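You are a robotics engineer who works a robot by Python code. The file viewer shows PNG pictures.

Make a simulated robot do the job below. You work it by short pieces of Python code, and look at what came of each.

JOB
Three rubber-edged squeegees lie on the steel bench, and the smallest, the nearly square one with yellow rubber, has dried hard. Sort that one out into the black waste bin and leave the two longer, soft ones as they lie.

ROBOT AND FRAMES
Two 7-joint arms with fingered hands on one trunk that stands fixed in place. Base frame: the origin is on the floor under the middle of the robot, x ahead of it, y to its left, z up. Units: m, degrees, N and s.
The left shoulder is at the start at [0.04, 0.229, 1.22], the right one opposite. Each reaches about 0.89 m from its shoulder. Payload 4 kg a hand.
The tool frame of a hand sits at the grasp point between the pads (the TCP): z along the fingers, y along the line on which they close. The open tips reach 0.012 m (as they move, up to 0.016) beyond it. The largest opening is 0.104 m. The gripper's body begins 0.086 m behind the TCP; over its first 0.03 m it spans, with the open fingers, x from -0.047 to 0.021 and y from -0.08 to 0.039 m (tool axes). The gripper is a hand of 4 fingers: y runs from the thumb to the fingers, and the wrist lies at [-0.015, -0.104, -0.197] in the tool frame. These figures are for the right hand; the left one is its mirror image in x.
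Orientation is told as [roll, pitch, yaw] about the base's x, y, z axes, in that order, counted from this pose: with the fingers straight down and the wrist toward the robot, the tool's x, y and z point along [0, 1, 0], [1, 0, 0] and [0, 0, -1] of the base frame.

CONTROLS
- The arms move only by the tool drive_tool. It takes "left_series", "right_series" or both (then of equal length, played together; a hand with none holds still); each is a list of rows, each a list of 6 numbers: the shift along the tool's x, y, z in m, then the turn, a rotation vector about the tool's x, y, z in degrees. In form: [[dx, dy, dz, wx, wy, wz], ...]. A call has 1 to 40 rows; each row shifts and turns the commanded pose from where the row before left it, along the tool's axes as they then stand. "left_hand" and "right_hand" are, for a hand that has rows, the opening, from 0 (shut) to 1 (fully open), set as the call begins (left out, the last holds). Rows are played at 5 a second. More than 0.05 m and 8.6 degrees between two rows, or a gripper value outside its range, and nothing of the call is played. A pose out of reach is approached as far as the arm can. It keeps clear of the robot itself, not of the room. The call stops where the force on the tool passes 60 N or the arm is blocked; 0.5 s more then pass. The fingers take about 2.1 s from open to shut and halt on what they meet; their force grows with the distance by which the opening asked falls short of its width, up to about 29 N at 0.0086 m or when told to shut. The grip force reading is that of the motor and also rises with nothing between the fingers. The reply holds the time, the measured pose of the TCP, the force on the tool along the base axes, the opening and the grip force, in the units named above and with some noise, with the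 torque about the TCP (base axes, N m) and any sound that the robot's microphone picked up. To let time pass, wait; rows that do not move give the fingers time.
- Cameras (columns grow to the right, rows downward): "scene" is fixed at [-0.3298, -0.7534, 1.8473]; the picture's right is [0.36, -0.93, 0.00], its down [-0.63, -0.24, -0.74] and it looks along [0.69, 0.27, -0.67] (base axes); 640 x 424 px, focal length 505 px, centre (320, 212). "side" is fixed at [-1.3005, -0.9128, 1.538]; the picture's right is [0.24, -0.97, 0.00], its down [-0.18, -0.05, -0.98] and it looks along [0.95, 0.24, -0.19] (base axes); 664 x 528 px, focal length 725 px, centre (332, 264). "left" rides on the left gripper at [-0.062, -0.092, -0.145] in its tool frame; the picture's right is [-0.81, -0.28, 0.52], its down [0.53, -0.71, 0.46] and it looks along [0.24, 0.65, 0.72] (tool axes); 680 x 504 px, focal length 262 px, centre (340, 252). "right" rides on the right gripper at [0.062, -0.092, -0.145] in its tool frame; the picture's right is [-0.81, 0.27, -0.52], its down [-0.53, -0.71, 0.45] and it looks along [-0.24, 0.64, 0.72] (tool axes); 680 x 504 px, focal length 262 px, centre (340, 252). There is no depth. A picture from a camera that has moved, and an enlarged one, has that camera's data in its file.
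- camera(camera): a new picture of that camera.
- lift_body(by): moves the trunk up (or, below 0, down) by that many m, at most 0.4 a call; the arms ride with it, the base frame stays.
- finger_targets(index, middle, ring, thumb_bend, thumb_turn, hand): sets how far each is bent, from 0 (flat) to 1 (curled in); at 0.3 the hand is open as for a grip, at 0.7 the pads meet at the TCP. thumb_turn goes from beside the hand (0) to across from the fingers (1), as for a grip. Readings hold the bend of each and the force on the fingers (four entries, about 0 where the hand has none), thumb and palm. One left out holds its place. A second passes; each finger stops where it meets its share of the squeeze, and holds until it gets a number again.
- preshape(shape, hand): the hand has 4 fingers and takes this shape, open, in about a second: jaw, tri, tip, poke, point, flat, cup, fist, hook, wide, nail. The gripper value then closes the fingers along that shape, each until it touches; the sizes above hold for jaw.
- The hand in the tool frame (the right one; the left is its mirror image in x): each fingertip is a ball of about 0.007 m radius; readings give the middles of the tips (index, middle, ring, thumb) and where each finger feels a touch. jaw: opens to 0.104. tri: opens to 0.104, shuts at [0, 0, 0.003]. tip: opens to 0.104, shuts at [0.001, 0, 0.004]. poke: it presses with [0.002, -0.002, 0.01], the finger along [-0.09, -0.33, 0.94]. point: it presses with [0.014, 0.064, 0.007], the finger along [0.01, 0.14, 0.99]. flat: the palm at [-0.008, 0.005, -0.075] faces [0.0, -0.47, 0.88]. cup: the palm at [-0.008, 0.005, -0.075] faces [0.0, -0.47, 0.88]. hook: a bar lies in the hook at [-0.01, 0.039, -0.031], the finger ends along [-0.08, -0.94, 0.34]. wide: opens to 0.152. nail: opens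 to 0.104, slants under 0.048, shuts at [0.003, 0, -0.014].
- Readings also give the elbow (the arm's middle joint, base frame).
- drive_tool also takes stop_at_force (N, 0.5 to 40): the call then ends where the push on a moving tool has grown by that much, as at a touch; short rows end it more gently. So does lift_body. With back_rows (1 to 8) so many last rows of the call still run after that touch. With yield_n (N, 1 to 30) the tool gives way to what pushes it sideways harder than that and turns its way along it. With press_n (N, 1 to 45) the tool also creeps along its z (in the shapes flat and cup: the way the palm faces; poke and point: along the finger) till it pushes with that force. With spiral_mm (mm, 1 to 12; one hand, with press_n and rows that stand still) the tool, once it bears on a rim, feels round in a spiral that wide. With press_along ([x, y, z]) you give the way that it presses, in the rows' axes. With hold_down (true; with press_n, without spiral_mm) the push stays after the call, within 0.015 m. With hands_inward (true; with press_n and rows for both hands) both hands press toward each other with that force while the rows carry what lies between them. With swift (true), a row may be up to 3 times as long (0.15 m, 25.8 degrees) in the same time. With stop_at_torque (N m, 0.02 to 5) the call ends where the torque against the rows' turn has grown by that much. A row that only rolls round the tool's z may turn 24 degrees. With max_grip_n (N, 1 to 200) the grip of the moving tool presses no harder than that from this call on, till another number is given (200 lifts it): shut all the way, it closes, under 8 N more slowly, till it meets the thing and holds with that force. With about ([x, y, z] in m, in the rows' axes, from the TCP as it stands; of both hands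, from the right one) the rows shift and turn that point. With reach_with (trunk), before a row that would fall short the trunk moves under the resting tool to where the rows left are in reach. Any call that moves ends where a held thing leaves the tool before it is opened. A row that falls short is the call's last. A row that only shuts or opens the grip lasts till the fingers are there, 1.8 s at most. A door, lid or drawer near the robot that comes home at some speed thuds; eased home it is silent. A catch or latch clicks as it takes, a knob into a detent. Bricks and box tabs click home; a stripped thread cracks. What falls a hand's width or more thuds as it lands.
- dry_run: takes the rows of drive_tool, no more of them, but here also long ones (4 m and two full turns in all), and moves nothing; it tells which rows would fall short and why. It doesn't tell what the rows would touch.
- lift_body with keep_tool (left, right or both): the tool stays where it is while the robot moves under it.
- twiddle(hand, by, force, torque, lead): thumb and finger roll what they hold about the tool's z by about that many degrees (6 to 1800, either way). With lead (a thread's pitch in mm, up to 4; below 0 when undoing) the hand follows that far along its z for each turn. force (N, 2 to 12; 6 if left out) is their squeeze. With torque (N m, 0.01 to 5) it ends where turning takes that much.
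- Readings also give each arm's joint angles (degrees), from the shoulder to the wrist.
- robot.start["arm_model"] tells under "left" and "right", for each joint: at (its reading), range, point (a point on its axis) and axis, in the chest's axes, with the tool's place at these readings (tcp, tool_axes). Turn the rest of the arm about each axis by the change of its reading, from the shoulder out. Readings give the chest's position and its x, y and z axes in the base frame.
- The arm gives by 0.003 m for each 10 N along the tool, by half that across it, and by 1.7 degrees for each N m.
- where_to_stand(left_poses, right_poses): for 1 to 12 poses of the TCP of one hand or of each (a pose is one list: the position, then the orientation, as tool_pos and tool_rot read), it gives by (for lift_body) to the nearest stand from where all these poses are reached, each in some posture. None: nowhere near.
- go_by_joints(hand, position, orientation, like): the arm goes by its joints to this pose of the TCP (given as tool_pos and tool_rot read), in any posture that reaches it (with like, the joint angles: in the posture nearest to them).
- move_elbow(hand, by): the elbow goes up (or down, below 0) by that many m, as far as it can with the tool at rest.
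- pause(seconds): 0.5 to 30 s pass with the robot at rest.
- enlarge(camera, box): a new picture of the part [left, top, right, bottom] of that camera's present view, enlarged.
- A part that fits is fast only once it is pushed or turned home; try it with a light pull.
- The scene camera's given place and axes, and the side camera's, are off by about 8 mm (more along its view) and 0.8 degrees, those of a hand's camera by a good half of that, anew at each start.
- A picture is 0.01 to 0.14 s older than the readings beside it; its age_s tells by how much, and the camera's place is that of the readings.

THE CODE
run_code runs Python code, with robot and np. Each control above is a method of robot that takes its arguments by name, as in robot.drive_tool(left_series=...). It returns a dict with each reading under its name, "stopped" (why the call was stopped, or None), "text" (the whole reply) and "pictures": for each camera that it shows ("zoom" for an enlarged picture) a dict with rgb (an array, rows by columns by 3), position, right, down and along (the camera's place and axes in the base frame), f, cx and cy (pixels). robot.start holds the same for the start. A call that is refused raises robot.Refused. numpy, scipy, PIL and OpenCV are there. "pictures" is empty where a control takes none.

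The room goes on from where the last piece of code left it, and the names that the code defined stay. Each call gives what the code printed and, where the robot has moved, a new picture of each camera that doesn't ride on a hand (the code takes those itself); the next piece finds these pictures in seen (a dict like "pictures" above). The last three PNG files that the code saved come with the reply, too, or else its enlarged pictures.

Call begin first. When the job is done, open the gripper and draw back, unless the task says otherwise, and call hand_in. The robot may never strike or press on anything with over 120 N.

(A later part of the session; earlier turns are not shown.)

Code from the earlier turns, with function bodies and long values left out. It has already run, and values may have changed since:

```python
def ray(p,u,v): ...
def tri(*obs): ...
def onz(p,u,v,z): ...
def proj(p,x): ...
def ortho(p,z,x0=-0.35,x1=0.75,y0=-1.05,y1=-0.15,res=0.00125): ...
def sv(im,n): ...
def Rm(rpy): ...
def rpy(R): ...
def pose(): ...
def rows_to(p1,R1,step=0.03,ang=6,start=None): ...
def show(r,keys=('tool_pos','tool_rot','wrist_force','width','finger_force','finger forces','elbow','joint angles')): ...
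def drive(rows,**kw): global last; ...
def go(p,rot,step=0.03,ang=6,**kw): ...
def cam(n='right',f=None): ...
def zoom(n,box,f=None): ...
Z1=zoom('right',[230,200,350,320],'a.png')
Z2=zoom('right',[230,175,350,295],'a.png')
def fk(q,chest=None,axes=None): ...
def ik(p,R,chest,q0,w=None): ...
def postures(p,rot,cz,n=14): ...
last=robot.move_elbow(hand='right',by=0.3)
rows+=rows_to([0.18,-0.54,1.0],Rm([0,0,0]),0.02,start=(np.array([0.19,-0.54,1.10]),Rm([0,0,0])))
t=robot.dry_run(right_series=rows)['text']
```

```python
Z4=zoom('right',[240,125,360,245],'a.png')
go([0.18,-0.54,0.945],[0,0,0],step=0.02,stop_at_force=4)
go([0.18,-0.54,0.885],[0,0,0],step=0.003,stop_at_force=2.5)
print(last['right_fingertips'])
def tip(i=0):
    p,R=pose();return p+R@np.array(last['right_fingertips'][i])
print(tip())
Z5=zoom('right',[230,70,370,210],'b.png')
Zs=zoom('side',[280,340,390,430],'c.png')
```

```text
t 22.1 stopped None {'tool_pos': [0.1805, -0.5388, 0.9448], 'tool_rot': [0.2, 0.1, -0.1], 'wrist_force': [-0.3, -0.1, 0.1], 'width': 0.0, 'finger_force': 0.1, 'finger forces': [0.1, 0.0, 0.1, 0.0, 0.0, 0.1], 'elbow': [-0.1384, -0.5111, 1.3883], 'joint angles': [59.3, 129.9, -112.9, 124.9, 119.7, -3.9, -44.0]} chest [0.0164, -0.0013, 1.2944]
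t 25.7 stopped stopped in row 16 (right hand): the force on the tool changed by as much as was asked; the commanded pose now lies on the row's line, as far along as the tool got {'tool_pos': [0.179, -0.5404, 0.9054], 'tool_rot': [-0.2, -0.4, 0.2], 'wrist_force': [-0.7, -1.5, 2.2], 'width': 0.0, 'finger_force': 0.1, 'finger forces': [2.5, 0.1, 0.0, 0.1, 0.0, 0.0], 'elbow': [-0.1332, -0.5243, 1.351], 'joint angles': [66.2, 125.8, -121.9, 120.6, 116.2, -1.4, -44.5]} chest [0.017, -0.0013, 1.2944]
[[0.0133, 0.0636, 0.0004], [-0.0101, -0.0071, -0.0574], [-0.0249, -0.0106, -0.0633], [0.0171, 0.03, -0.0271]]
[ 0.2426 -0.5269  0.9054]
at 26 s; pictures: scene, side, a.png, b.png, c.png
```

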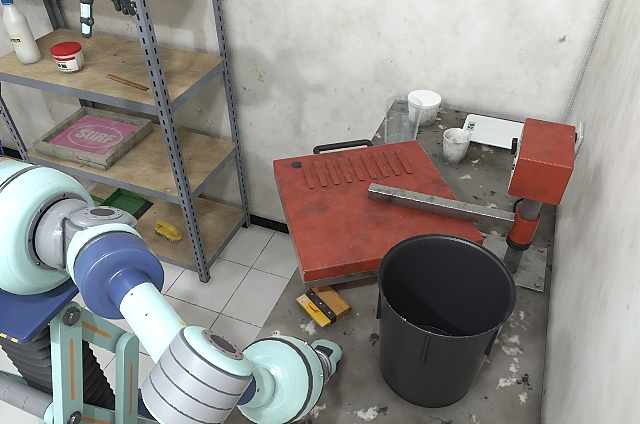

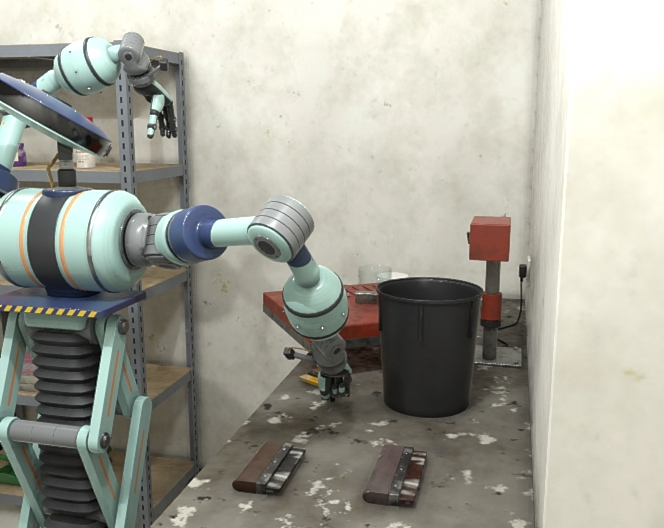

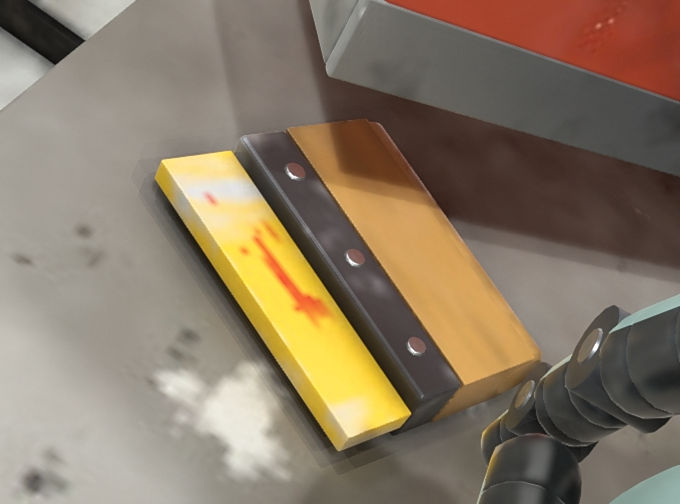

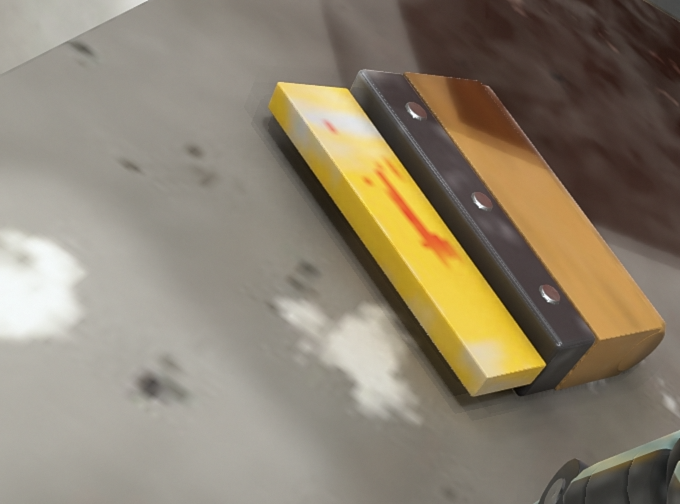

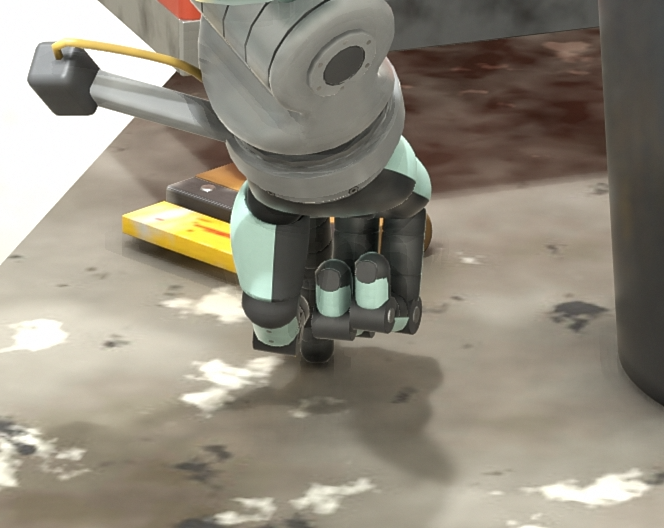

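```python
go([0.18,-0.54,0.95],[0,0,0],step=0.015)
F={'yel near':[(319,416),(342,401),(347,436),(486,378)],'yel far':[(188,203),(177,146),(161,160),(278,83)],'rivet1':[(289,197),(299,149),(295,171),(416,110)],'rivet2':[(333,265),(354,226),(355,257),(482,200)],'rivet3':[(377,334),(410,306),(417,345),(549,293)],'band near top':[(411,359),(451,339),(462,386),(597,340)],'plate bot':[(303,194),(329,94),(327,73)]}
for n,uv in F.items():
    print(n,*tri(*[(p,*a) for p,a in zip([Z1,Z2,Z4,Z5],uv)]),[onz(p,*a,0.915 if 'yel' in n else 0.922 if n!='plate bot' else 0.983)[:2] for p,a in zip([Z1,Z2,Z4,Z5],uv)])
print('wood near',onz(Z4,538,358,0.918),onz(Z5,664,327,0.918),'wood far',onz(Z4,382,124,0.918),onz(Z5,490,84,0.918))
print('plate edge',onz(Z4,680,176,0.983),onz(Z4,327,73,0.983))
print(proj(Zs,[0.2426,-0.5269,0.9054]))
```

```text
t 27.0 stopped None {'tool_pos': [0.1818, -0.5447, 0.9496], 'tool_rot': [0.0, 0.2, -0.1], 'wrist_force': [0.2, 0.2, 0.1], 'width': 0.0961, 'finger_force': 0.1, 'finger forces': [0.0, 0.0, 0.0, 0.0, 0.0, 0.0], 'elbow': [-0.1359, -0.5098, 1.392], 'joint angles': [58.6, 130.2, -111.6, 124.8, 118.0, -4.6, -41.7]} chest [0.0165, -0.0014, 1.2943]
yel near [ 0.2889 -0.5002  0.9108] [0.001, 0.0024, 0.0008, 0.001] [array([ 0.2879, -0.4994]), array([ 0.2831, -0.4984]), array([ 0.2862, -0.5002]), array([ 0.2836, -0.5005])]
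yel far [ 0.341  -0.4157  0.9098] [0.0007, 0.0011, 0.0002, 0.0005] [array([ 0.3384, -0.4163]), array([ 0.3351, -0.4158]), array([ 0.335 , -0.4171]), array([ 0.3323, -0.4183])]
rivet1 [ 0.3634 -0.4473  0.9171] [0.001, 0.0011, 0.0005, 0.0006] [array([ 0.3611, -0.4474]), array([ 0.3569, -0.4471]), array([ 0.3566, -0.448 ]), array([ 0.3544, -0.4483])]
rivet2 [ 0.3463 -0.476   0.9174] [0.001, 0.001, 0.0004, 0.0005] [array([ 0.3442, -0.4761]), array([ 0.3407, -0.4751]), array([ 0.3404, -0.4761]), array([ 0.3383, -0.4761])]
rivet3 [ 0.3293 -0.5046  0.9175] [0.0008, 0.001, 0.0002, 0.0004] [array([ 0.3273, -0.5043]), array([ 0.324 , -0.5032]), array([ 0.3243, -0.5043]), array([ 0.3217, -0.5037])]
band near top [ 0.3284 -0.5225  0.9155] [0.0009, 0.0012, 0.0007, 0.0007] [array([ 0.3255, -0.5211]), array([ 0.3214, -0.5199]), array([ 0.3207, -0.5215]), array([ 0.318 , -0.5209])]
plate bot [ 0.3249 -0.4476  0.9779] [0.0008, 0.0008, 0.0005] [array([ 0.3219, -0.4479]), array([ 0.3179, -0.4476]), array([ 0.3182, -0.448 ])]
wood near [ 0.3556 -0.5406  0.918 ] [ 0.356  -0.5402  0.918 ] wood far [ 0.4075 -0.4599  0.918 ] [ 0.4087 -0.4577  0.918 ]
plate edge [ 0.3817 -0.5407  0.983 ] [ 0.3182 -0.448   0.983 ]
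[313.1173 357.7013]
at 27 s; pictures: scene, side
```

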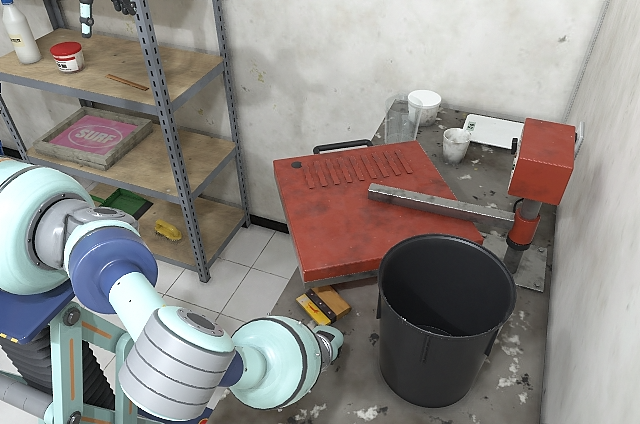

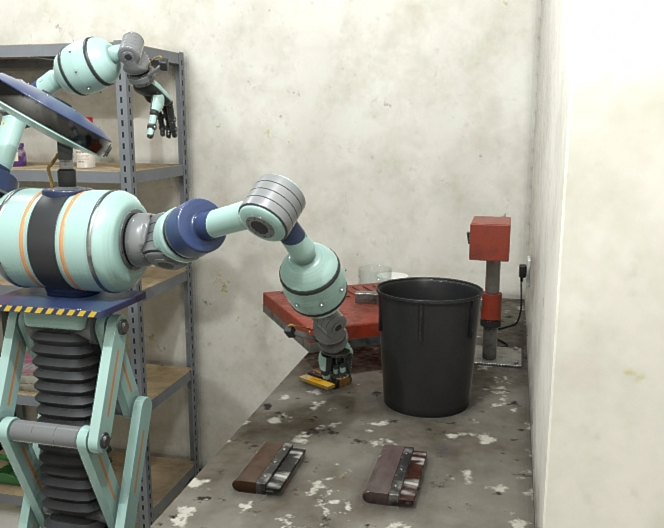

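```python
last=robot.pause(seconds=0.5);print(last['right_fingertips'],last['right_bend'],last['right_width'],last['right_shape'])
TIP=np.array([0.0133,0.0636,0.0004])
def gotip(p,rot,**kw):
    R=Rm(rot);r=go(np.array(p)-R@TIP,R,**kw);print('tip',tip());return r
gotip([0.305,-0.512,0.947],[0,-6,0],step=0.012,stop_at_force=4)
Z6=zoom('right',[230,80,450,300],'a.png')
zoom('side',[280,310,390,410],'b.png');
```

```text
[[0.0129, 0.0614, 0.0001], [-0.0101, -0.0071, -0.0574], [-0.0249, -0.0106, -0.0633], [0.0171, 0.03, -0.0271]] [0.29, 1.0, 1.0, 0.98, 0.88] 0.0961 point
t 31.1 stopped None {'tool_pos': [0.2414, -0.5207, 0.9399], 'tool_rot': [0.0, -5.5, 0.2], 'wrist_force': [-0.5, -0.5, 0.1], 'width': 0.0961, 'finger_force': 0.1, 'finger forces': [0.0, 0.1, 0.1, 0.0, 0.0, 0.0], 'elbow': [-0.0782, -0.5428, 1.3908], 'joint angles': [48.2, 120.5, -105.4, 125.7, 120.6, 9.5, -39.0]} chest [0.0163, -0.0004, 1.2934]
tip [ 0.3025 -0.5076  0.9457]
at 31 s; pictures: scene, side, a.png, b.png
```

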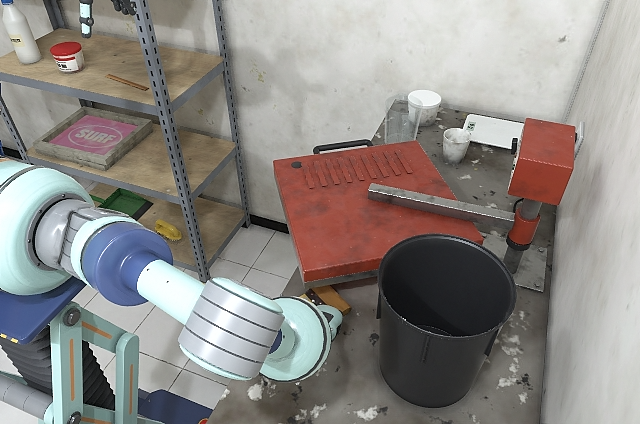

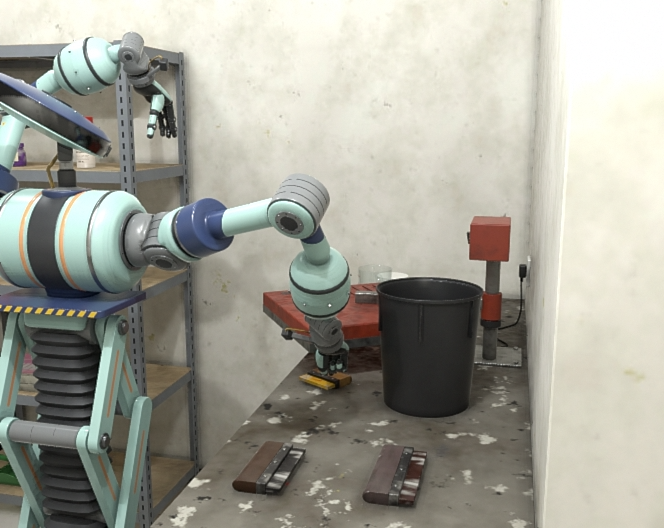

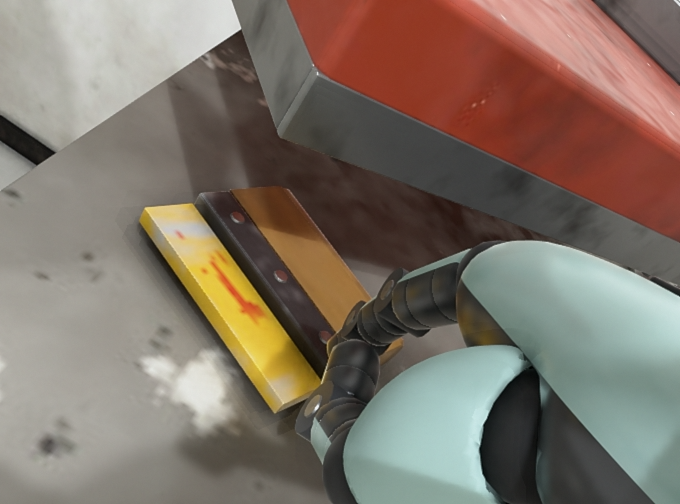

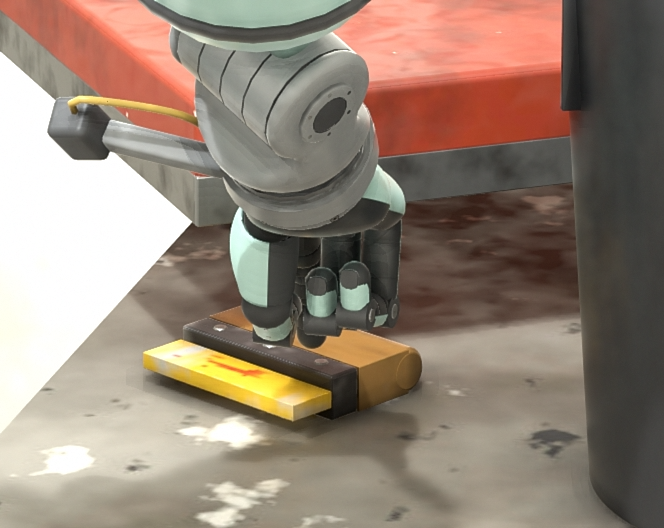

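```python
TIP=np.array(last['right_fingertips'][0])
gotip([0.335,-0.509,0.941],[0,-6,0],step=0.006,stop_at_force=3)
if not last['stopped']:
    gotip([0.335,-0.509,0.915],[0,-6,0],step=0.002,stop_at_force=3.5)
Z7=zoom('right',[230,80,450,300],'a.png')
zoom('side',[280,310,390,410],'b.png');print(last['text'][-900:])
```

```text
t 32.8 stopped None {'tool_pos': [0.2739, -0.5253, 0.935], 'tool_rot': [-0.1, -6.0, 0.1], 'wrist_force': [-0.1, 0.2, -0.1], 'width': 0.0961, 'finger_force': 0.1, 'finger forces': [0.0, 0.0, 0.0, 0.1, 0.0, 0.0], 'elbow': [-0.0392, -0.5527, 1.3836], 'joint angles': [40.1, 115.6, -97.1, 123.5, 127.0, 12.6, -40.9]} chest [0.0166, -0.0004, 1.2934]
tip [ 0.335  -0.5123  0.9413]
t 35.4 stopped stopped in row 10 (right hand): the force on the tool changed by as much as was asked; the commanded pose now lies on the row's line, as far along as the tool got {'tool_pos': [0.2748, -0.5206, 0.9212], 'tool_rot': [-0.1, -6.4, -0.1], 'wrist_force': [0.3, -0.5, 1.7], 'width': 0.0, 'finger_force': 0.1, 'finger forces': [1.4, 0.0, 0.0, 0.0, 0.0, 0.0], 'elbow': [-0.032, -0.5565, 1.3709], 'joint angles': [40.1, 113.5, -98.9, 122.5, 125.0, 14.9, -39.5]} chest [0.0167, -0.0002, 1.2934]
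tip [ 0.3377 -0.5068  0.9281]
st_force: [0.3, -0.5, 1.7]
right_wrist_torque: [0.01, -0.12, -0.02]
right_width: 0.0
right_finger_force: 0.1
right_shape: point
right_bend: [0.29, 1.0, 1.0, 0.98, 0.88]
right_finger forces: [1.4, 0.0, 0.0, 0.0, 0.0, 0.0]
right_fingertips: [[0.0139, 0.0633, 0.0001], [-0.0101, -0.0071, -0.0574], [-0.0249, -0.0106, -0.0633], [0.0171, 0.03, -0.0271]]
right_touch: [[0.0132, 0.0622, 0.0052], -, -, -]
right_joint angles: [40.1, 113.5, -98.9, 122.5, 125.0, 14.9, -39.5]
right_elbow: [-0.032, -0.5565, 1.3709]
right joints allow a turn about the tool's z of: [30.0, 0.0]
trunk travel left (down, up): [-0.499, 0.008]
chest position: [0.0167, -0.0002, 1.2934]
chest axes: [[0.9999, 0.0, -0.0134], [0.0, 1.0, -0.0001], [0.0134, 0.0001, 0.9999]]
stopped in row 10 (right hand): the force on the tool changed by as much as was asked; the commanded pose now lies on the row's line, as far along as the tool got
at 35 s; pictures: scene, side, a.png, b.png
```

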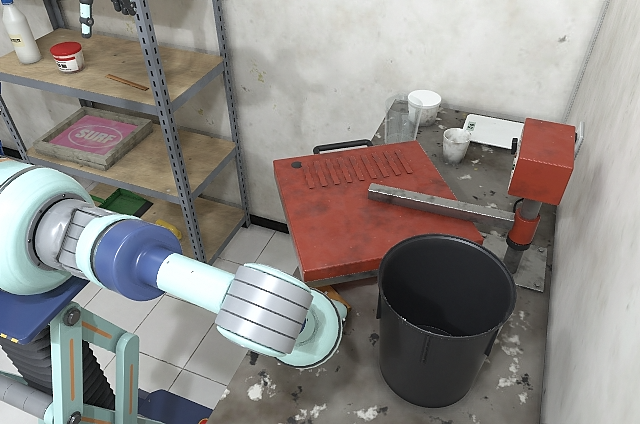

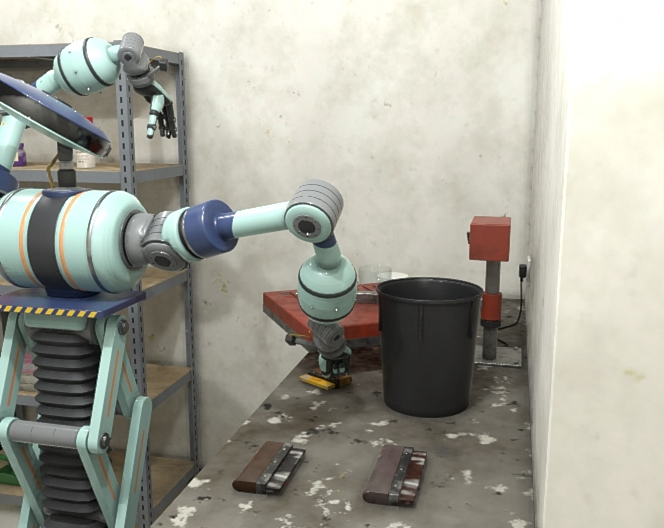

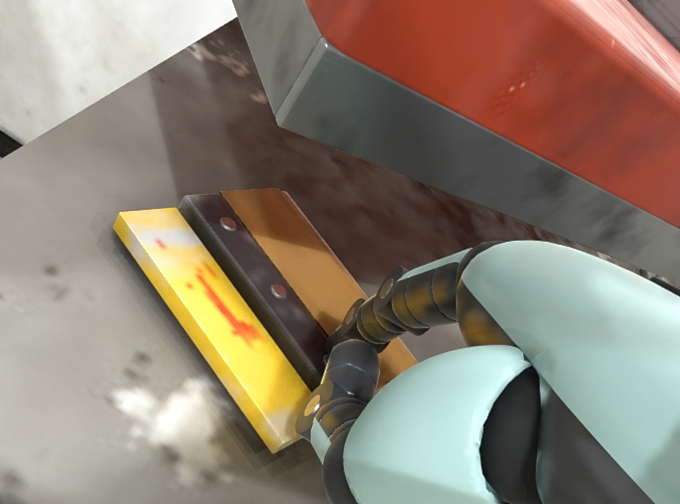

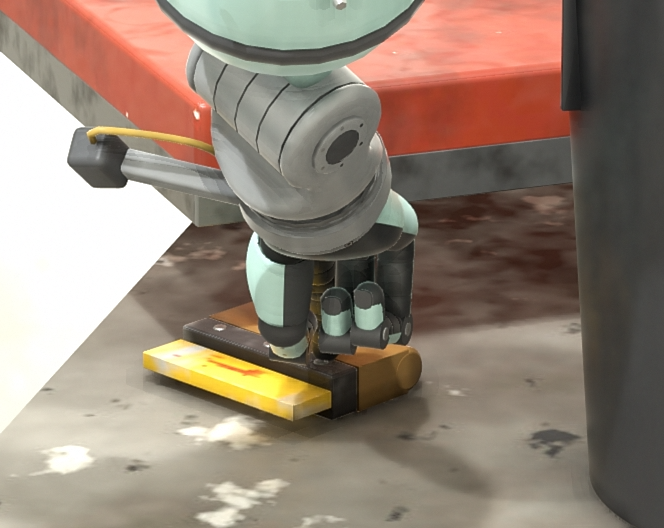

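```python
def drag(d,n,N=5,pre=3):
    p,R=pose()
    rows=[[0.]*6]*pre+[[float(a) for a in R.T@np.array(d)/n]+[0,0,0]]*n
    drive(rows,press_n=N,press_along=[float(a) for a in R.T@np.array([0,0,-1.])]);print('tip',tip())
drag([-0.04,-0.005,0],10,pre=5)
Z8=zoom('right',[230,80,450,300],'a.png')
zoom('side',[280,310,390,410],'b.png');
```

```text
t 38.9 stopped None {'tool_pos': [0.2354, -0.5251, 0.919], 'tool_rot': [0.0, -7.1, 0.0], 'wrist_force': [2.1, -0.1, 7.2], 'width': 0.0, 'finger_force': 0.1, 'finger forces': [6.2, 0.0, 0.0, 0.1, 0.0, 0.0], 'elbow': [-0.0738, -0.5471, 1.3759], 'joint angles': [49.7, 117.9, -110.9, 123.0, 107.6, 14.3, -27.9]} chest [0.0173, 0.0013, 1.2938]
tip [ 0.2982 -0.5112  0.9267]
at 39 s; pictures: scene, side, a.png, b.png
```

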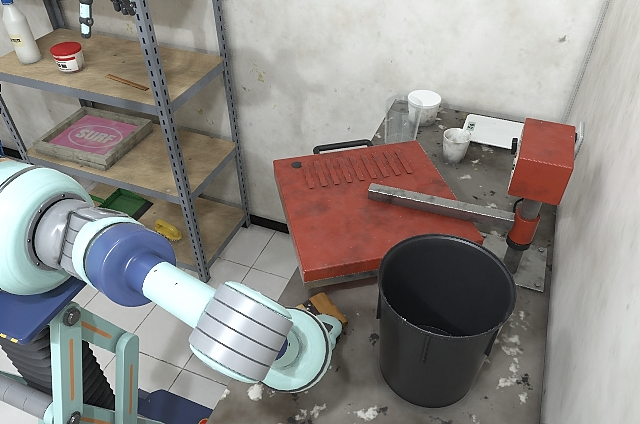

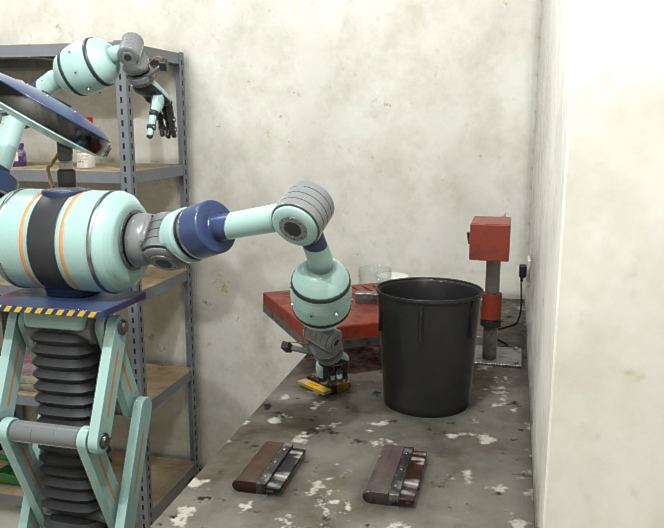

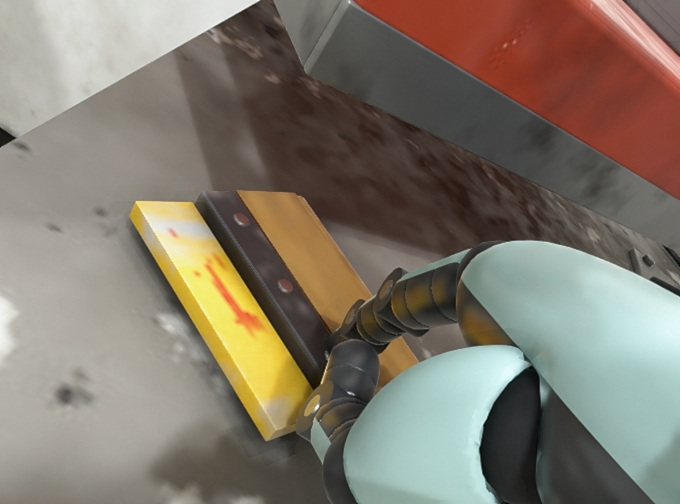

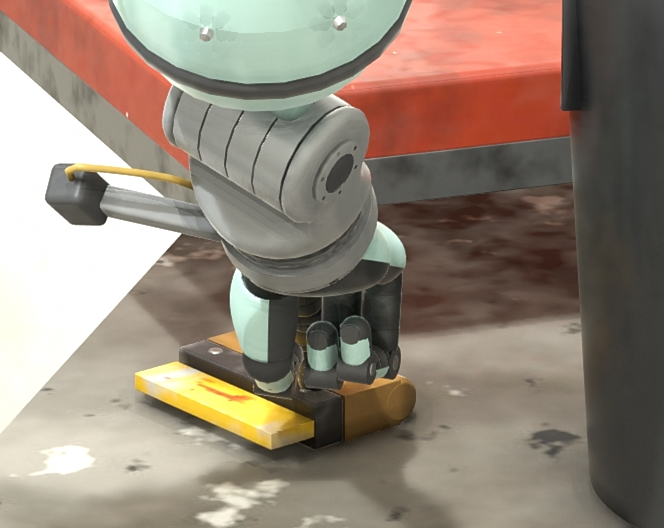

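```python
drag([-0.12,-0.005,0],24,pre=1)
Z8=zoom('right',[230,80,450,300],'a.png')
zoom('side',[270,330,380,430],'b.png');
```

```text
t 44.4 stopped None {'tool_pos': [0.1138, -0.5295, 0.9198], 'tool_rot': [0.4, -6.9, -0.2], 'wrist_force': [1.2, -1.1, 5.6], 'width': 0.0, 'finger_force': 0.0, 'finger forces': [5.8, 0.0, 0.1, 0.0, 0.0, 0.0], 'elbow': [-0.0969, -0.5262, 1.4135], 'joint angles': [43.5, 125.2, -125.0, 121.2, 72.0, 30.5, -1.3]} chest [0.0172, 0.0012, 1.2938]
tip [ 0.1767 -0.5158  0.9274]
at 44 s; pictures: scene, side, a.png, b.png
```

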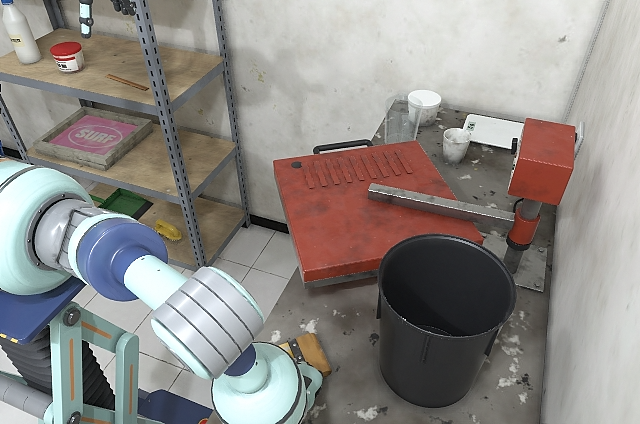

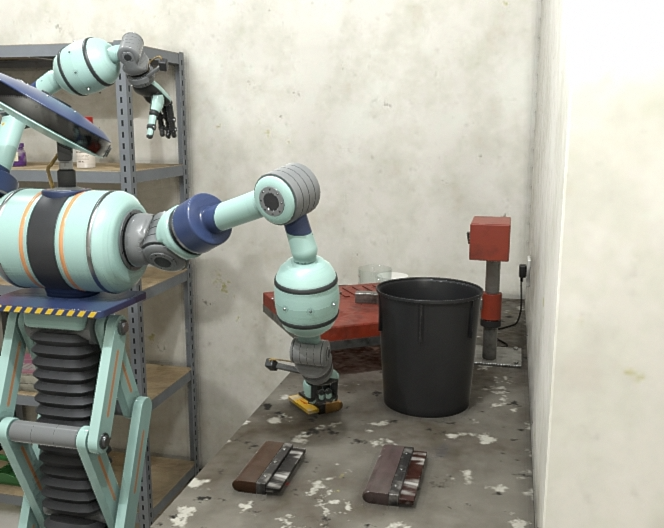

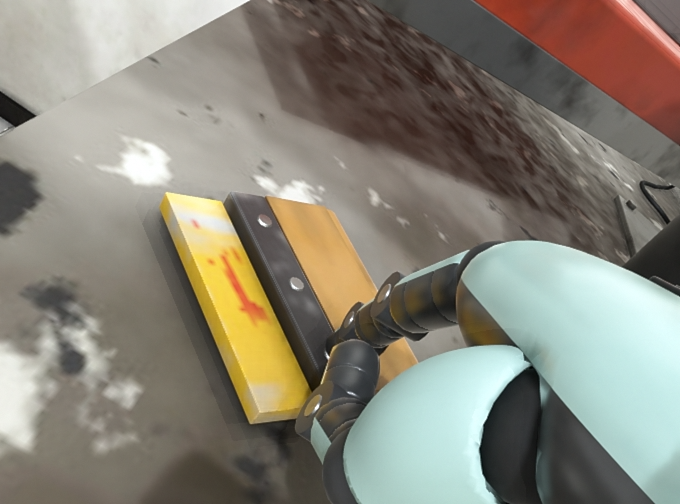

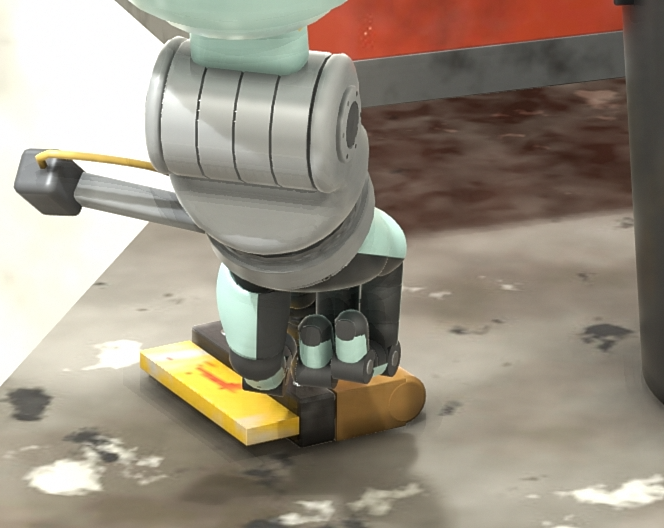

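```python
p,R=pose()
go(p+[0,0,0.04],R,step=0.01)
go([0.14,-0.535,1.0],[0,0,0],step=0.015)
last=robot.preshape(shape='wide',hand='right');show(last);print(last['right_fingertips'])
H9=cam('right','c.png')
Z9=zoom('right',[220,160,400,340],'a.png')
```

```text
t 46.0 stopped None {'tool_pos': [0.1129, -0.531, 0.9576], 'tool_rot': [0.3, -6.2, 0.0], 'wrist_force': [0.1, -0.7, -0.8], 'width': 0.0, 'finger_force': 0.2, 'finger forces': [0.0, 0.0, 0.0, 0.0, 0.1, 0.0], 'elbow': [-0.0939, -0.5043, 1.4487], 'joint angles': [36.9, 130.8, -118.1, 125.2, 68.2, 29.7, 4.6]} chest [0.0171, -0.0007, 1.2943]
t 47.2 stopped None {'tool_pos': [0.1407, -0.5349, 0.9982], 'tool_rot': [-0.1, 0.0, 0.0], 'wrist_force': [1.4, -0.3, -0.6], 'width': 0.0, 'finger_force': 0.2, 'finger forces': [0.0, 0.1, 0.0, 0.0, 0.0, 0.0], 'elbow': [-0.067, -0.4894, 1.4946], 'joint angles': [26.2, 136.1, -101.9, 129.9, 67.3, 21.3, 15.1]} chest [0.0176, -0.0004, 1.2943]
t 48.1 stopped None {'tool_pos': [0.1409, -0.5348, 0.9986], 'tool_rot': [-0.1, -0.1, 0.0], 'wrist_force': [-0.8, 0.2, -0.7], 'width': 0.127, 'finger_force': 0.1, 'finger forces': [0.0, 0.0, 0.0, 0.0, 0.0, 0.0], 'elbow': [-0.0668, -0.4895, 1.4953], 'joint angles': [26.3, 136.2, -101.9, 129.9, 67.3, 21.4, 15.0]} chest [0.017, -0.0007, 1.2943]
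[[0.0064, 0.082, -0.0136], [-0.0115, 0.0782, -0.0109], [-0.0281, 0.0739, -0.0117], [0.0021, -0.0819, -0.0129]]
at 48 s; pictures: scene, side, c.png, a.png
```

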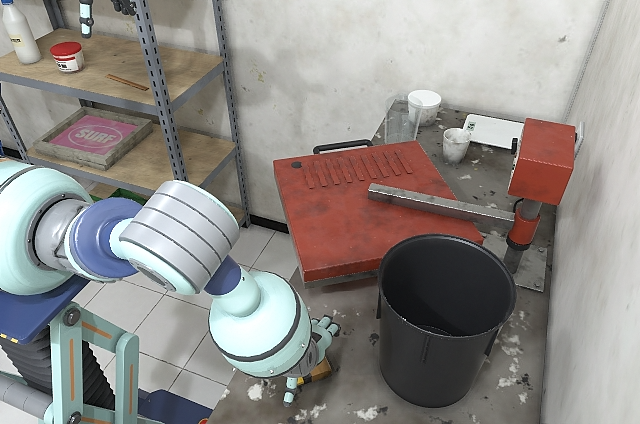

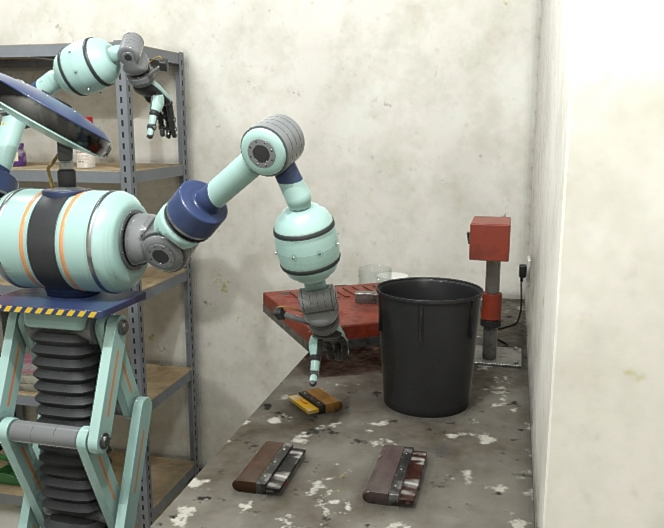

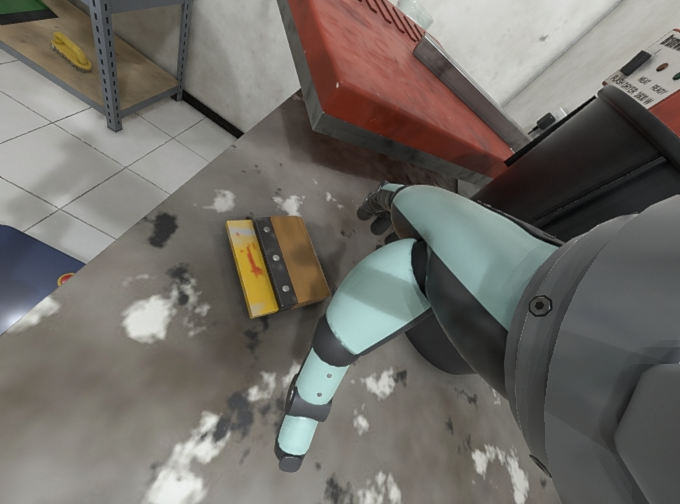

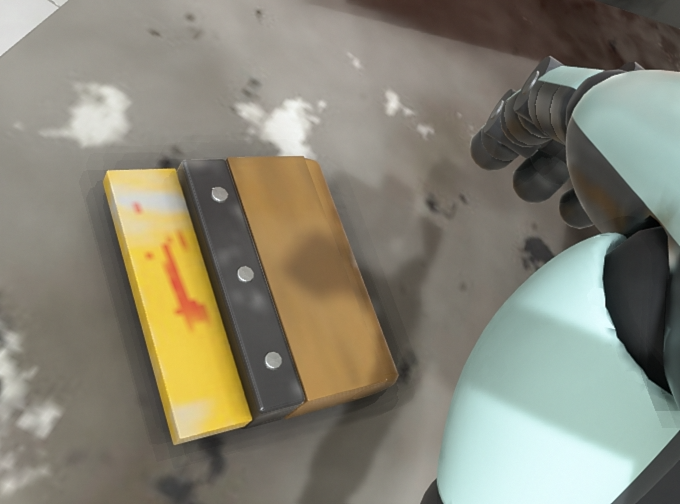

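```python
P={n:onz(Z9,u,v,z) for n,(u,v,z) in dict(yf=(108,170,.915),yn=(179,432,.915),bf=(229,158,.922),bn=(305,401,.922),wf=(305,156,.922),wn=(386,380,.922),r1=(219,194,.923),r3=(273,360,.923),bf0=(188,160,.922),bn0=(261,410,.922)).items()}
for k,v in P.items():print(k,v)
L=P['bf']-P['bn'];print(np.linalg.norm(L),np.degrees(np.arctan2(L[1],L[0])))
L2=P['r1']-P['r3'];print(np.degrees(np.arctan2(L2[1],L2[0])))
yaw=float(np.degrees(np.arctan2(L[1],L[0])));u=L/np.linalg.norm(L);w=np.array([u[1],-u[0],0])
mid=(P['bf']+P['bn'])/2;print('mid',mid,[(k,round(float((v-mid)@w),4)) for k,v in P.items()])
G=mid+w*0.000;G[2]=0.914
Rg=Rm([0,0,yaw])
print('wrist',G+Rg@[-0.015,-0.104,-0.197],'finger back',G+Rg@[0.023,0.094,0],G+Rg@[-0.047,0.094,0])
rows=rows_to(G+[0,0,0.06],Rg)+rows_to(G,Rg,start=(G+[0,0,0.06],Rg))+rows_to(G+[0,0,0.34],Rg,start=(G,Rg))+rows_to([0.29,-0.745,1.254],Rg,start=(G+[0,0,0.34],Rg))
print(len(rows),robot.dry_run(right_series=rows)['text'])
```

```text
yf [ 0.2059 -0.4294  0.915 ]
yn [ 0.1365 -0.4953  0.915 ]
bf [ 0.2346 -0.4604  0.922 ]
bn [ 0.1632 -0.5261  0.922 ]
wf [ 0.2573 -0.484   0.922 ]
wn [ 0.1865 -0.5505  0.922 ]
r1 [ 0.2169 -0.4649  0.923 ]
r3 [ 0.1699 -0.5099  0.923 ]
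bf0 [ 0.2232 -0.4491  0.922 ]
bn0 [ 0.1527 -0.514   0.922 ]
0.0970002205577836 42.61115745098491
43.78255409390265
mid [ 0.1989 -0.4932  0.922 ] [('yf', -0.0423), ('yn', -0.0407), ('bf', 0.0), ('bn', 0.0), ('wf', 0.0328), ('wn', 0.0338), ('r1', -0.0087), ('r3', -0.0073), ('bf0', -0.016), ('bn0', -0.016)]
wrist [ 0.1325 -0.5747  1.111 ] finger back [ 0.2525 -0.4127  0.914 ] [ 0.2999 -0.4642  0.914 ]
31 every row is in reach
right fingertips at the last pose, as now bent (base frame): [[0.344, -0.686, 1.268], [0.357, -0.698, 1.267], [0.368, -0.71, 1.27], [0.225, -0.801, 1.268]]
at 48 s; pictures: scene, side
```

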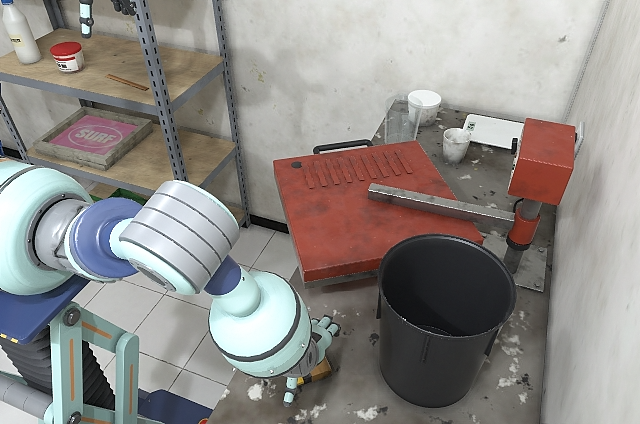

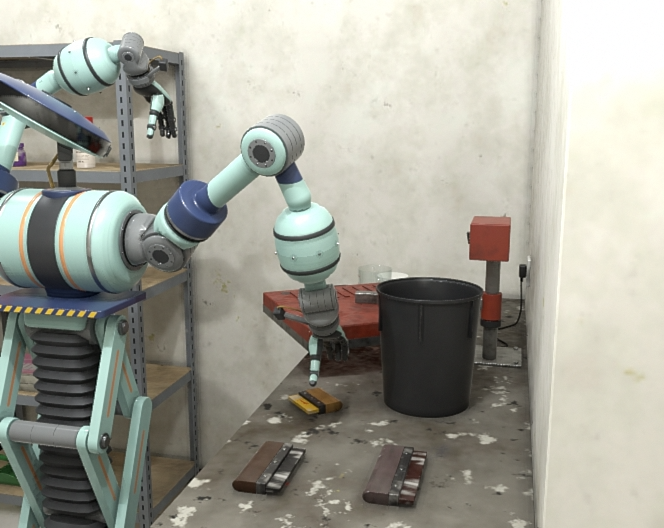

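```python
yaw=43.2;Rg=Rm([0,0,yaw]);G=mid+w*0.001;G[2]=0.914
go([0.17,-0.505,0.985],Rg,step=0.015,ang=5,right_hand=0.87)
go(G+[0,0,0.035],Rg,step=0.01,stop_at_force=4)
print(last['right_fingertips'])
H10=cam('right','c.png')
zoom('side',[260,330,380,430],'b.png');
p,R=pose()
for k,v in P.items():print(k,R.T@(v-p),proj(H10,v))
```

```text
t 50.6 stopped None {'tool_pos': [0.1692, -0.5058, 0.9843], 'tool_rot': [0.1, 0.1, 43.0], 'wrist_force': [0.1, -0.2, 0.4], 'width': 0.1306, 'finger_force': 0.0, 'finger forces': [0.0, 0.1, 0.0, 0.0, 0.0, 0.0], 'elbow': [0.0357, -0.5123, 1.4879], 'joint angles': [3.1, 129.1, -82.2, 121.1, 35.3, 37.2, 19.9]} chest [0.0175, -0.0007, 1.2943]
t 53.4 stopped None {'tool_pos': [0.1988, -0.4948, 0.9501], 'tool_rot': [0.0, -0.2, 43.5], 'wrist_force': [-0.1, 0.2, -0.2], 'width': 0.1306, 'finger_force': 0.1, 'finger forces': [0.0, 0.0, 0.0, 0.0, 0.0, 0.0], 'elbow': [0.0398, -0.5349, 1.4514], 'joint angles': [2.4, 122.3, -77.0, 119.6, 36.2, 30.8, 20.5]} chest [0.0172, -0.0007, 1.2943]
[[0.0067, 0.0722, -0.0064], [-0.0107, 0.0729, -0.0042], [-0.0282, 0.0741, -0.0092], [0.0001, -0.0737, -0.0061]]
yf [0.0426 0.0501 0.0353] [296.3298 242.4501]
yn [ 0.0425 -0.0457  0.0349] [238.618 347.739]
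bf [0.0003 0.0495 0.0283] [340.0708 264.9499]
bn [ 0.0018 -0.0475  0.0279] [297.2019 376.3445]
wf [-0.0325  0.0498  0.0283] [369.2778 283.4224]
wn [-0.032  -0.0474  0.0279] [339.961  397.0276]
r1 [0.0093 0.0336 0.0272] [326.8081 273.1464]
r3 [ 0.0089 -0.0315  0.027 ] [297.7752 347.5281]
bf0 [0.0163 0.049  0.0283] [324.9224 255.7859]
bn0 [ 0.0178 -0.0467  0.0279] [275.9826 364.6243]
at 53 s; pictures: scene, side, c.png, b.png
```

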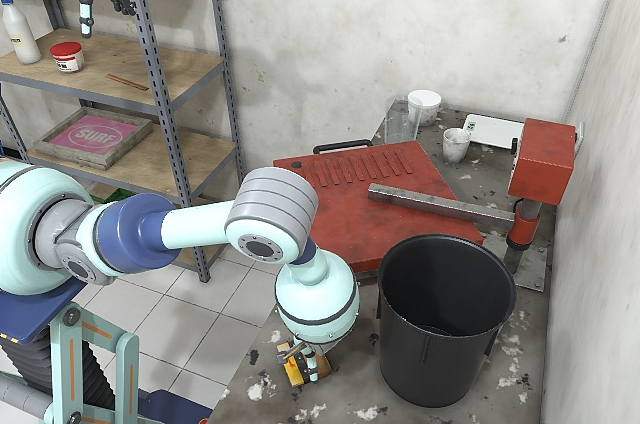

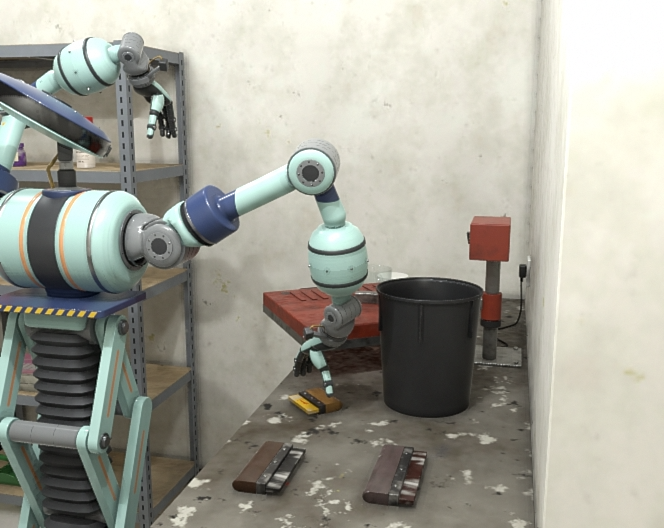

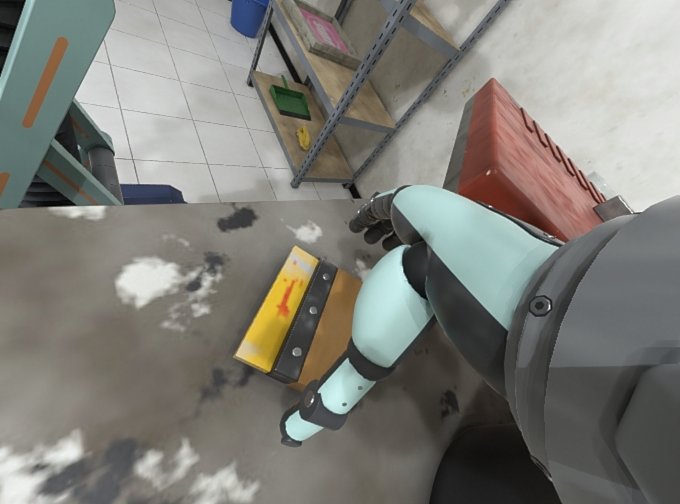

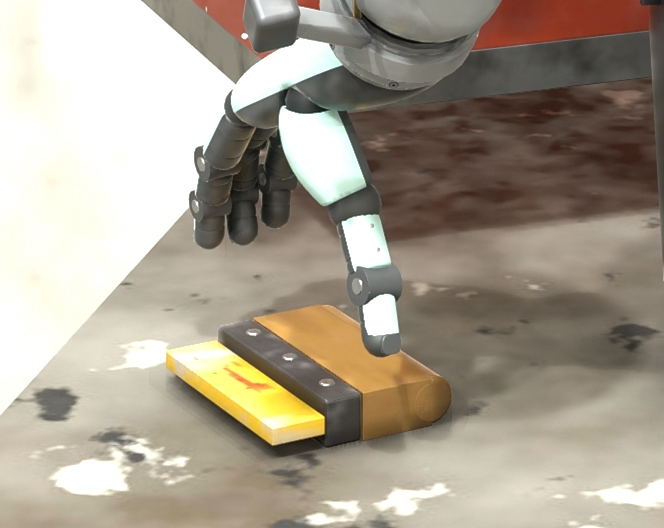

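```python
G[2]=0.9125
go(G,Rg,step=0.005,stop_at_force=4)
if not last['stopped']:
    drive([[0.]*6]*8,right_hand=0.0,max_grip_n=18)
    print(last['text'][last['text'].find('right_tool_pos'):])
H11=cam('right','c.png')
zoom('side',[260,330,380,430],'b.png');
```

```text
t 55.5 stopped None {'tool_pos': [0.1998, -0.4929, 0.9115], 'tool_rot': [-0.1, -0.1, 43.0], 'wrist_force': [-0.2, 0.1, -0.7], 'width': 0.1306, 'finger_force': 0.1, 'finger forces': [0.0, 0.0, 0.0, 0.0, 0.0, 0.0], 'elbow': [0.0399, -0.5503, 1.4192], 'joint angles': [3.5, 115.8, -78.0, 116.7, 37.4, 27.4, 17.5]} chest [0.0171, -0.0008, 1.2943]
t 58.6 stopped None {'tool_pos': [0.1997, -0.4926, 0.9143], 'tool_rot': [-0.1, -0.1, 43.0], 'wrist_force': [-0.8, -1.2, 2.7], 'width': 0.0939, 'finger_force': 17.8, 'finger forces': [8.8, 6.0, 2.9, 0.0, 18.6, 0.0], 'elbow': [0.0395, -0.5524, 1.4196], 'joint angles': [3.4, 116.0, -77.9, 116.7, 37.3, 27.5, 17.7]} chest [0.0171, -0.0005, 1.2943]
right_tool_pos: [0.1997, -0.4926, 0.9143]
right_tool_rot: [-0.1, -0.1, 43.0]
right_wrist_force: [-0.8, -1.2, 2.7]
right_mean force: [-0.24, -0.48, 1.47]
right_wrist_torque: [0.03, 0.01, 0.02]
right_width: 0.0939
right_finger_force: 17.8
right_shape: wide
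right_bend: [0.32, 0.34, 0.34, 0.34, 0.97]
right_finger forces: [8.8, 6.0, 2.9, 0.0, 18.6, 0.0]
right_fingertips: [[0.0066, 0.0566, 0.0031], [-0.0111, 0.0544, 0.0039], [-0.0284, 0.0542, 0.0003], [0.0008, -0.0591, 0.0023]]
right_touch: [[0.0073, 0.0481, -0.0073], [-0.0117, 0.0501, 0.0042], [-0.0281, 0.0495, 0.0], [0.0011, -0.0516, -0.007]]
right_joint angles: [3.4, 116.0, -77.9, 116.7, 37.3, 27.5, 17.7]
right_elbow: [0.0395, -0.5524, 1.4196]
right joints allow a turn about the tool's z of: [20.0, -240.0]
trunk travel left (down, up): [-0.499, 0.008]
chest position: [0.0171, -0.0005, 1.2943]
chest axes: [[0.9999, 0.0, -0.013], [0.0, 1.0, -0.0001], [0.013, 0.0001, 0.9999]]
at 59 s; pictures: scene, side, c.png, b.png
```

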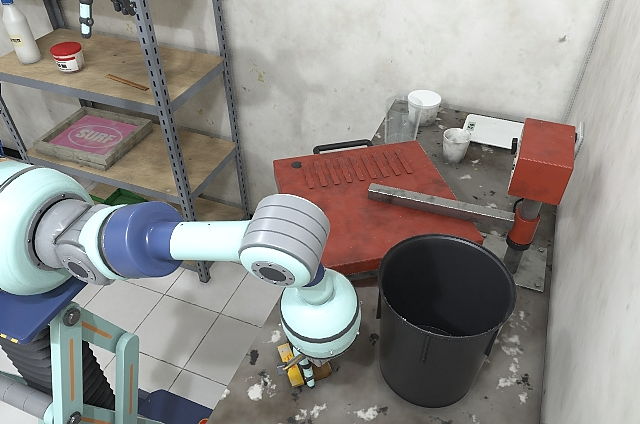

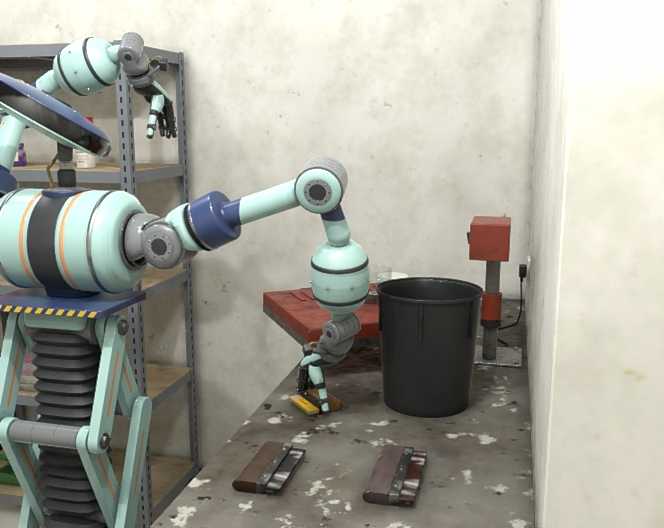

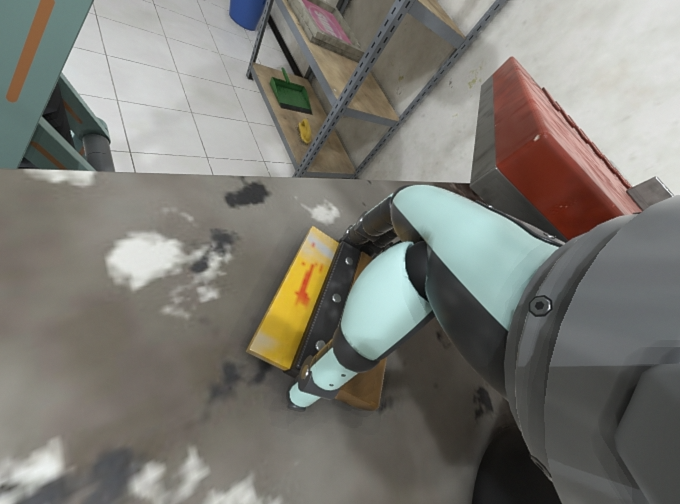

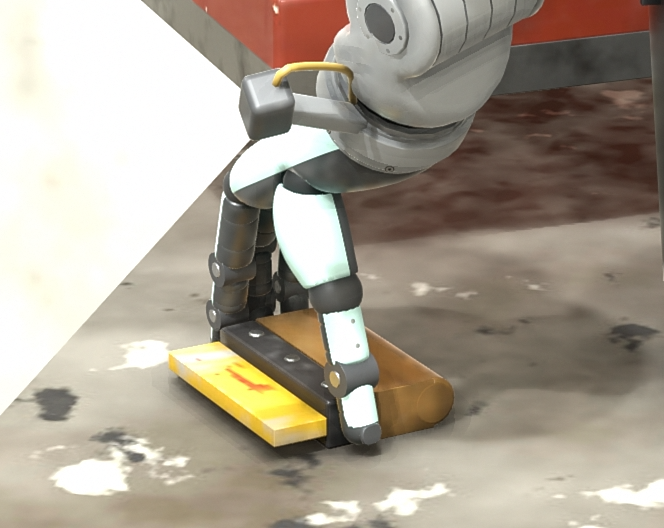

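```python
p,R=pose()
go(p+[0,0,0.03],R,step=0.005)
last=robot.pause(seconds=1.0);print(last['text'][last['text'].find('right_tool_pos'):])
H12=cam('right','c.png')
zoom('side',[260,330,380,430],'b.png');
```

```text
t 60.3 stopped None {'tool_pos': [0.1983, -0.4923, 0.9427], 'tool_rot': [-0.1, -0.1, 43.0], 'wrist_force': [0.8, 0.5, -1.2], 'width': 0.094, 'finger_force': 17.9, 'finger forces': [8.2, 6.4, 3.2, 0.0, 17.6, 0.1], 'elbow': [0.0366, -0.54, 1.448], 'joint angles': [3.2, 121.2, -77.6, 119.5, 36.6, 29.5, 19.8]} chest [0.0173, -0.0007, 1.2943]
right_tool_pos: [0.1983, -0.4925, 0.9424]
right_tool_rot: [-0.1, -0.1, 43.0]
right_wrist_force: [0.0, 0.4, -1.1]
right_mean force: [-0.12, 0.03, -1.16]
right_wrist_torque: [0.0, 0.0, 0.02]
right_width: 0.0948
right_finger_force: 18.0
right_shape: wide
right_bend: [0.32, 0.34, 0.34, 0.34, 0.97]
right_finger forces: [8.1, 6.1, 3.3, 0.0, 17.4, 0.1]
right_fingertips: [[0.0058, 0.0574, 0.0027], [-0.0111, 0.0544, 0.0039], [-0.0284, 0.0542, 0.0003], [0.0008, -0.0591, 0.0023]]
right_touch: [[0.0079, 0.0482, -0.0081], [-0.0108, 0.0486, 0.0043], [-0.0279, 0.0489, 0.0004], [-0.0004, -0.0512, -0.0081]]
right_joint angles: [3.2, 121.1, -77.6, 119.5, 36.6, 29.5, 19.8]
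right_elbow: [0.0366, -0.54, 1.448]
trunk travel left (down, up): [-0.499, 0.008]
chest position: [0.0173, -0.0008, 1.2943]
chest axes: [[0.9999, 0.0, -0.0133], [0.0, 1.0, 0.0002], [0.0133, -0.0002, 0.9999]]
at 61 s; pictures: scene, side, c.png, b.png
```

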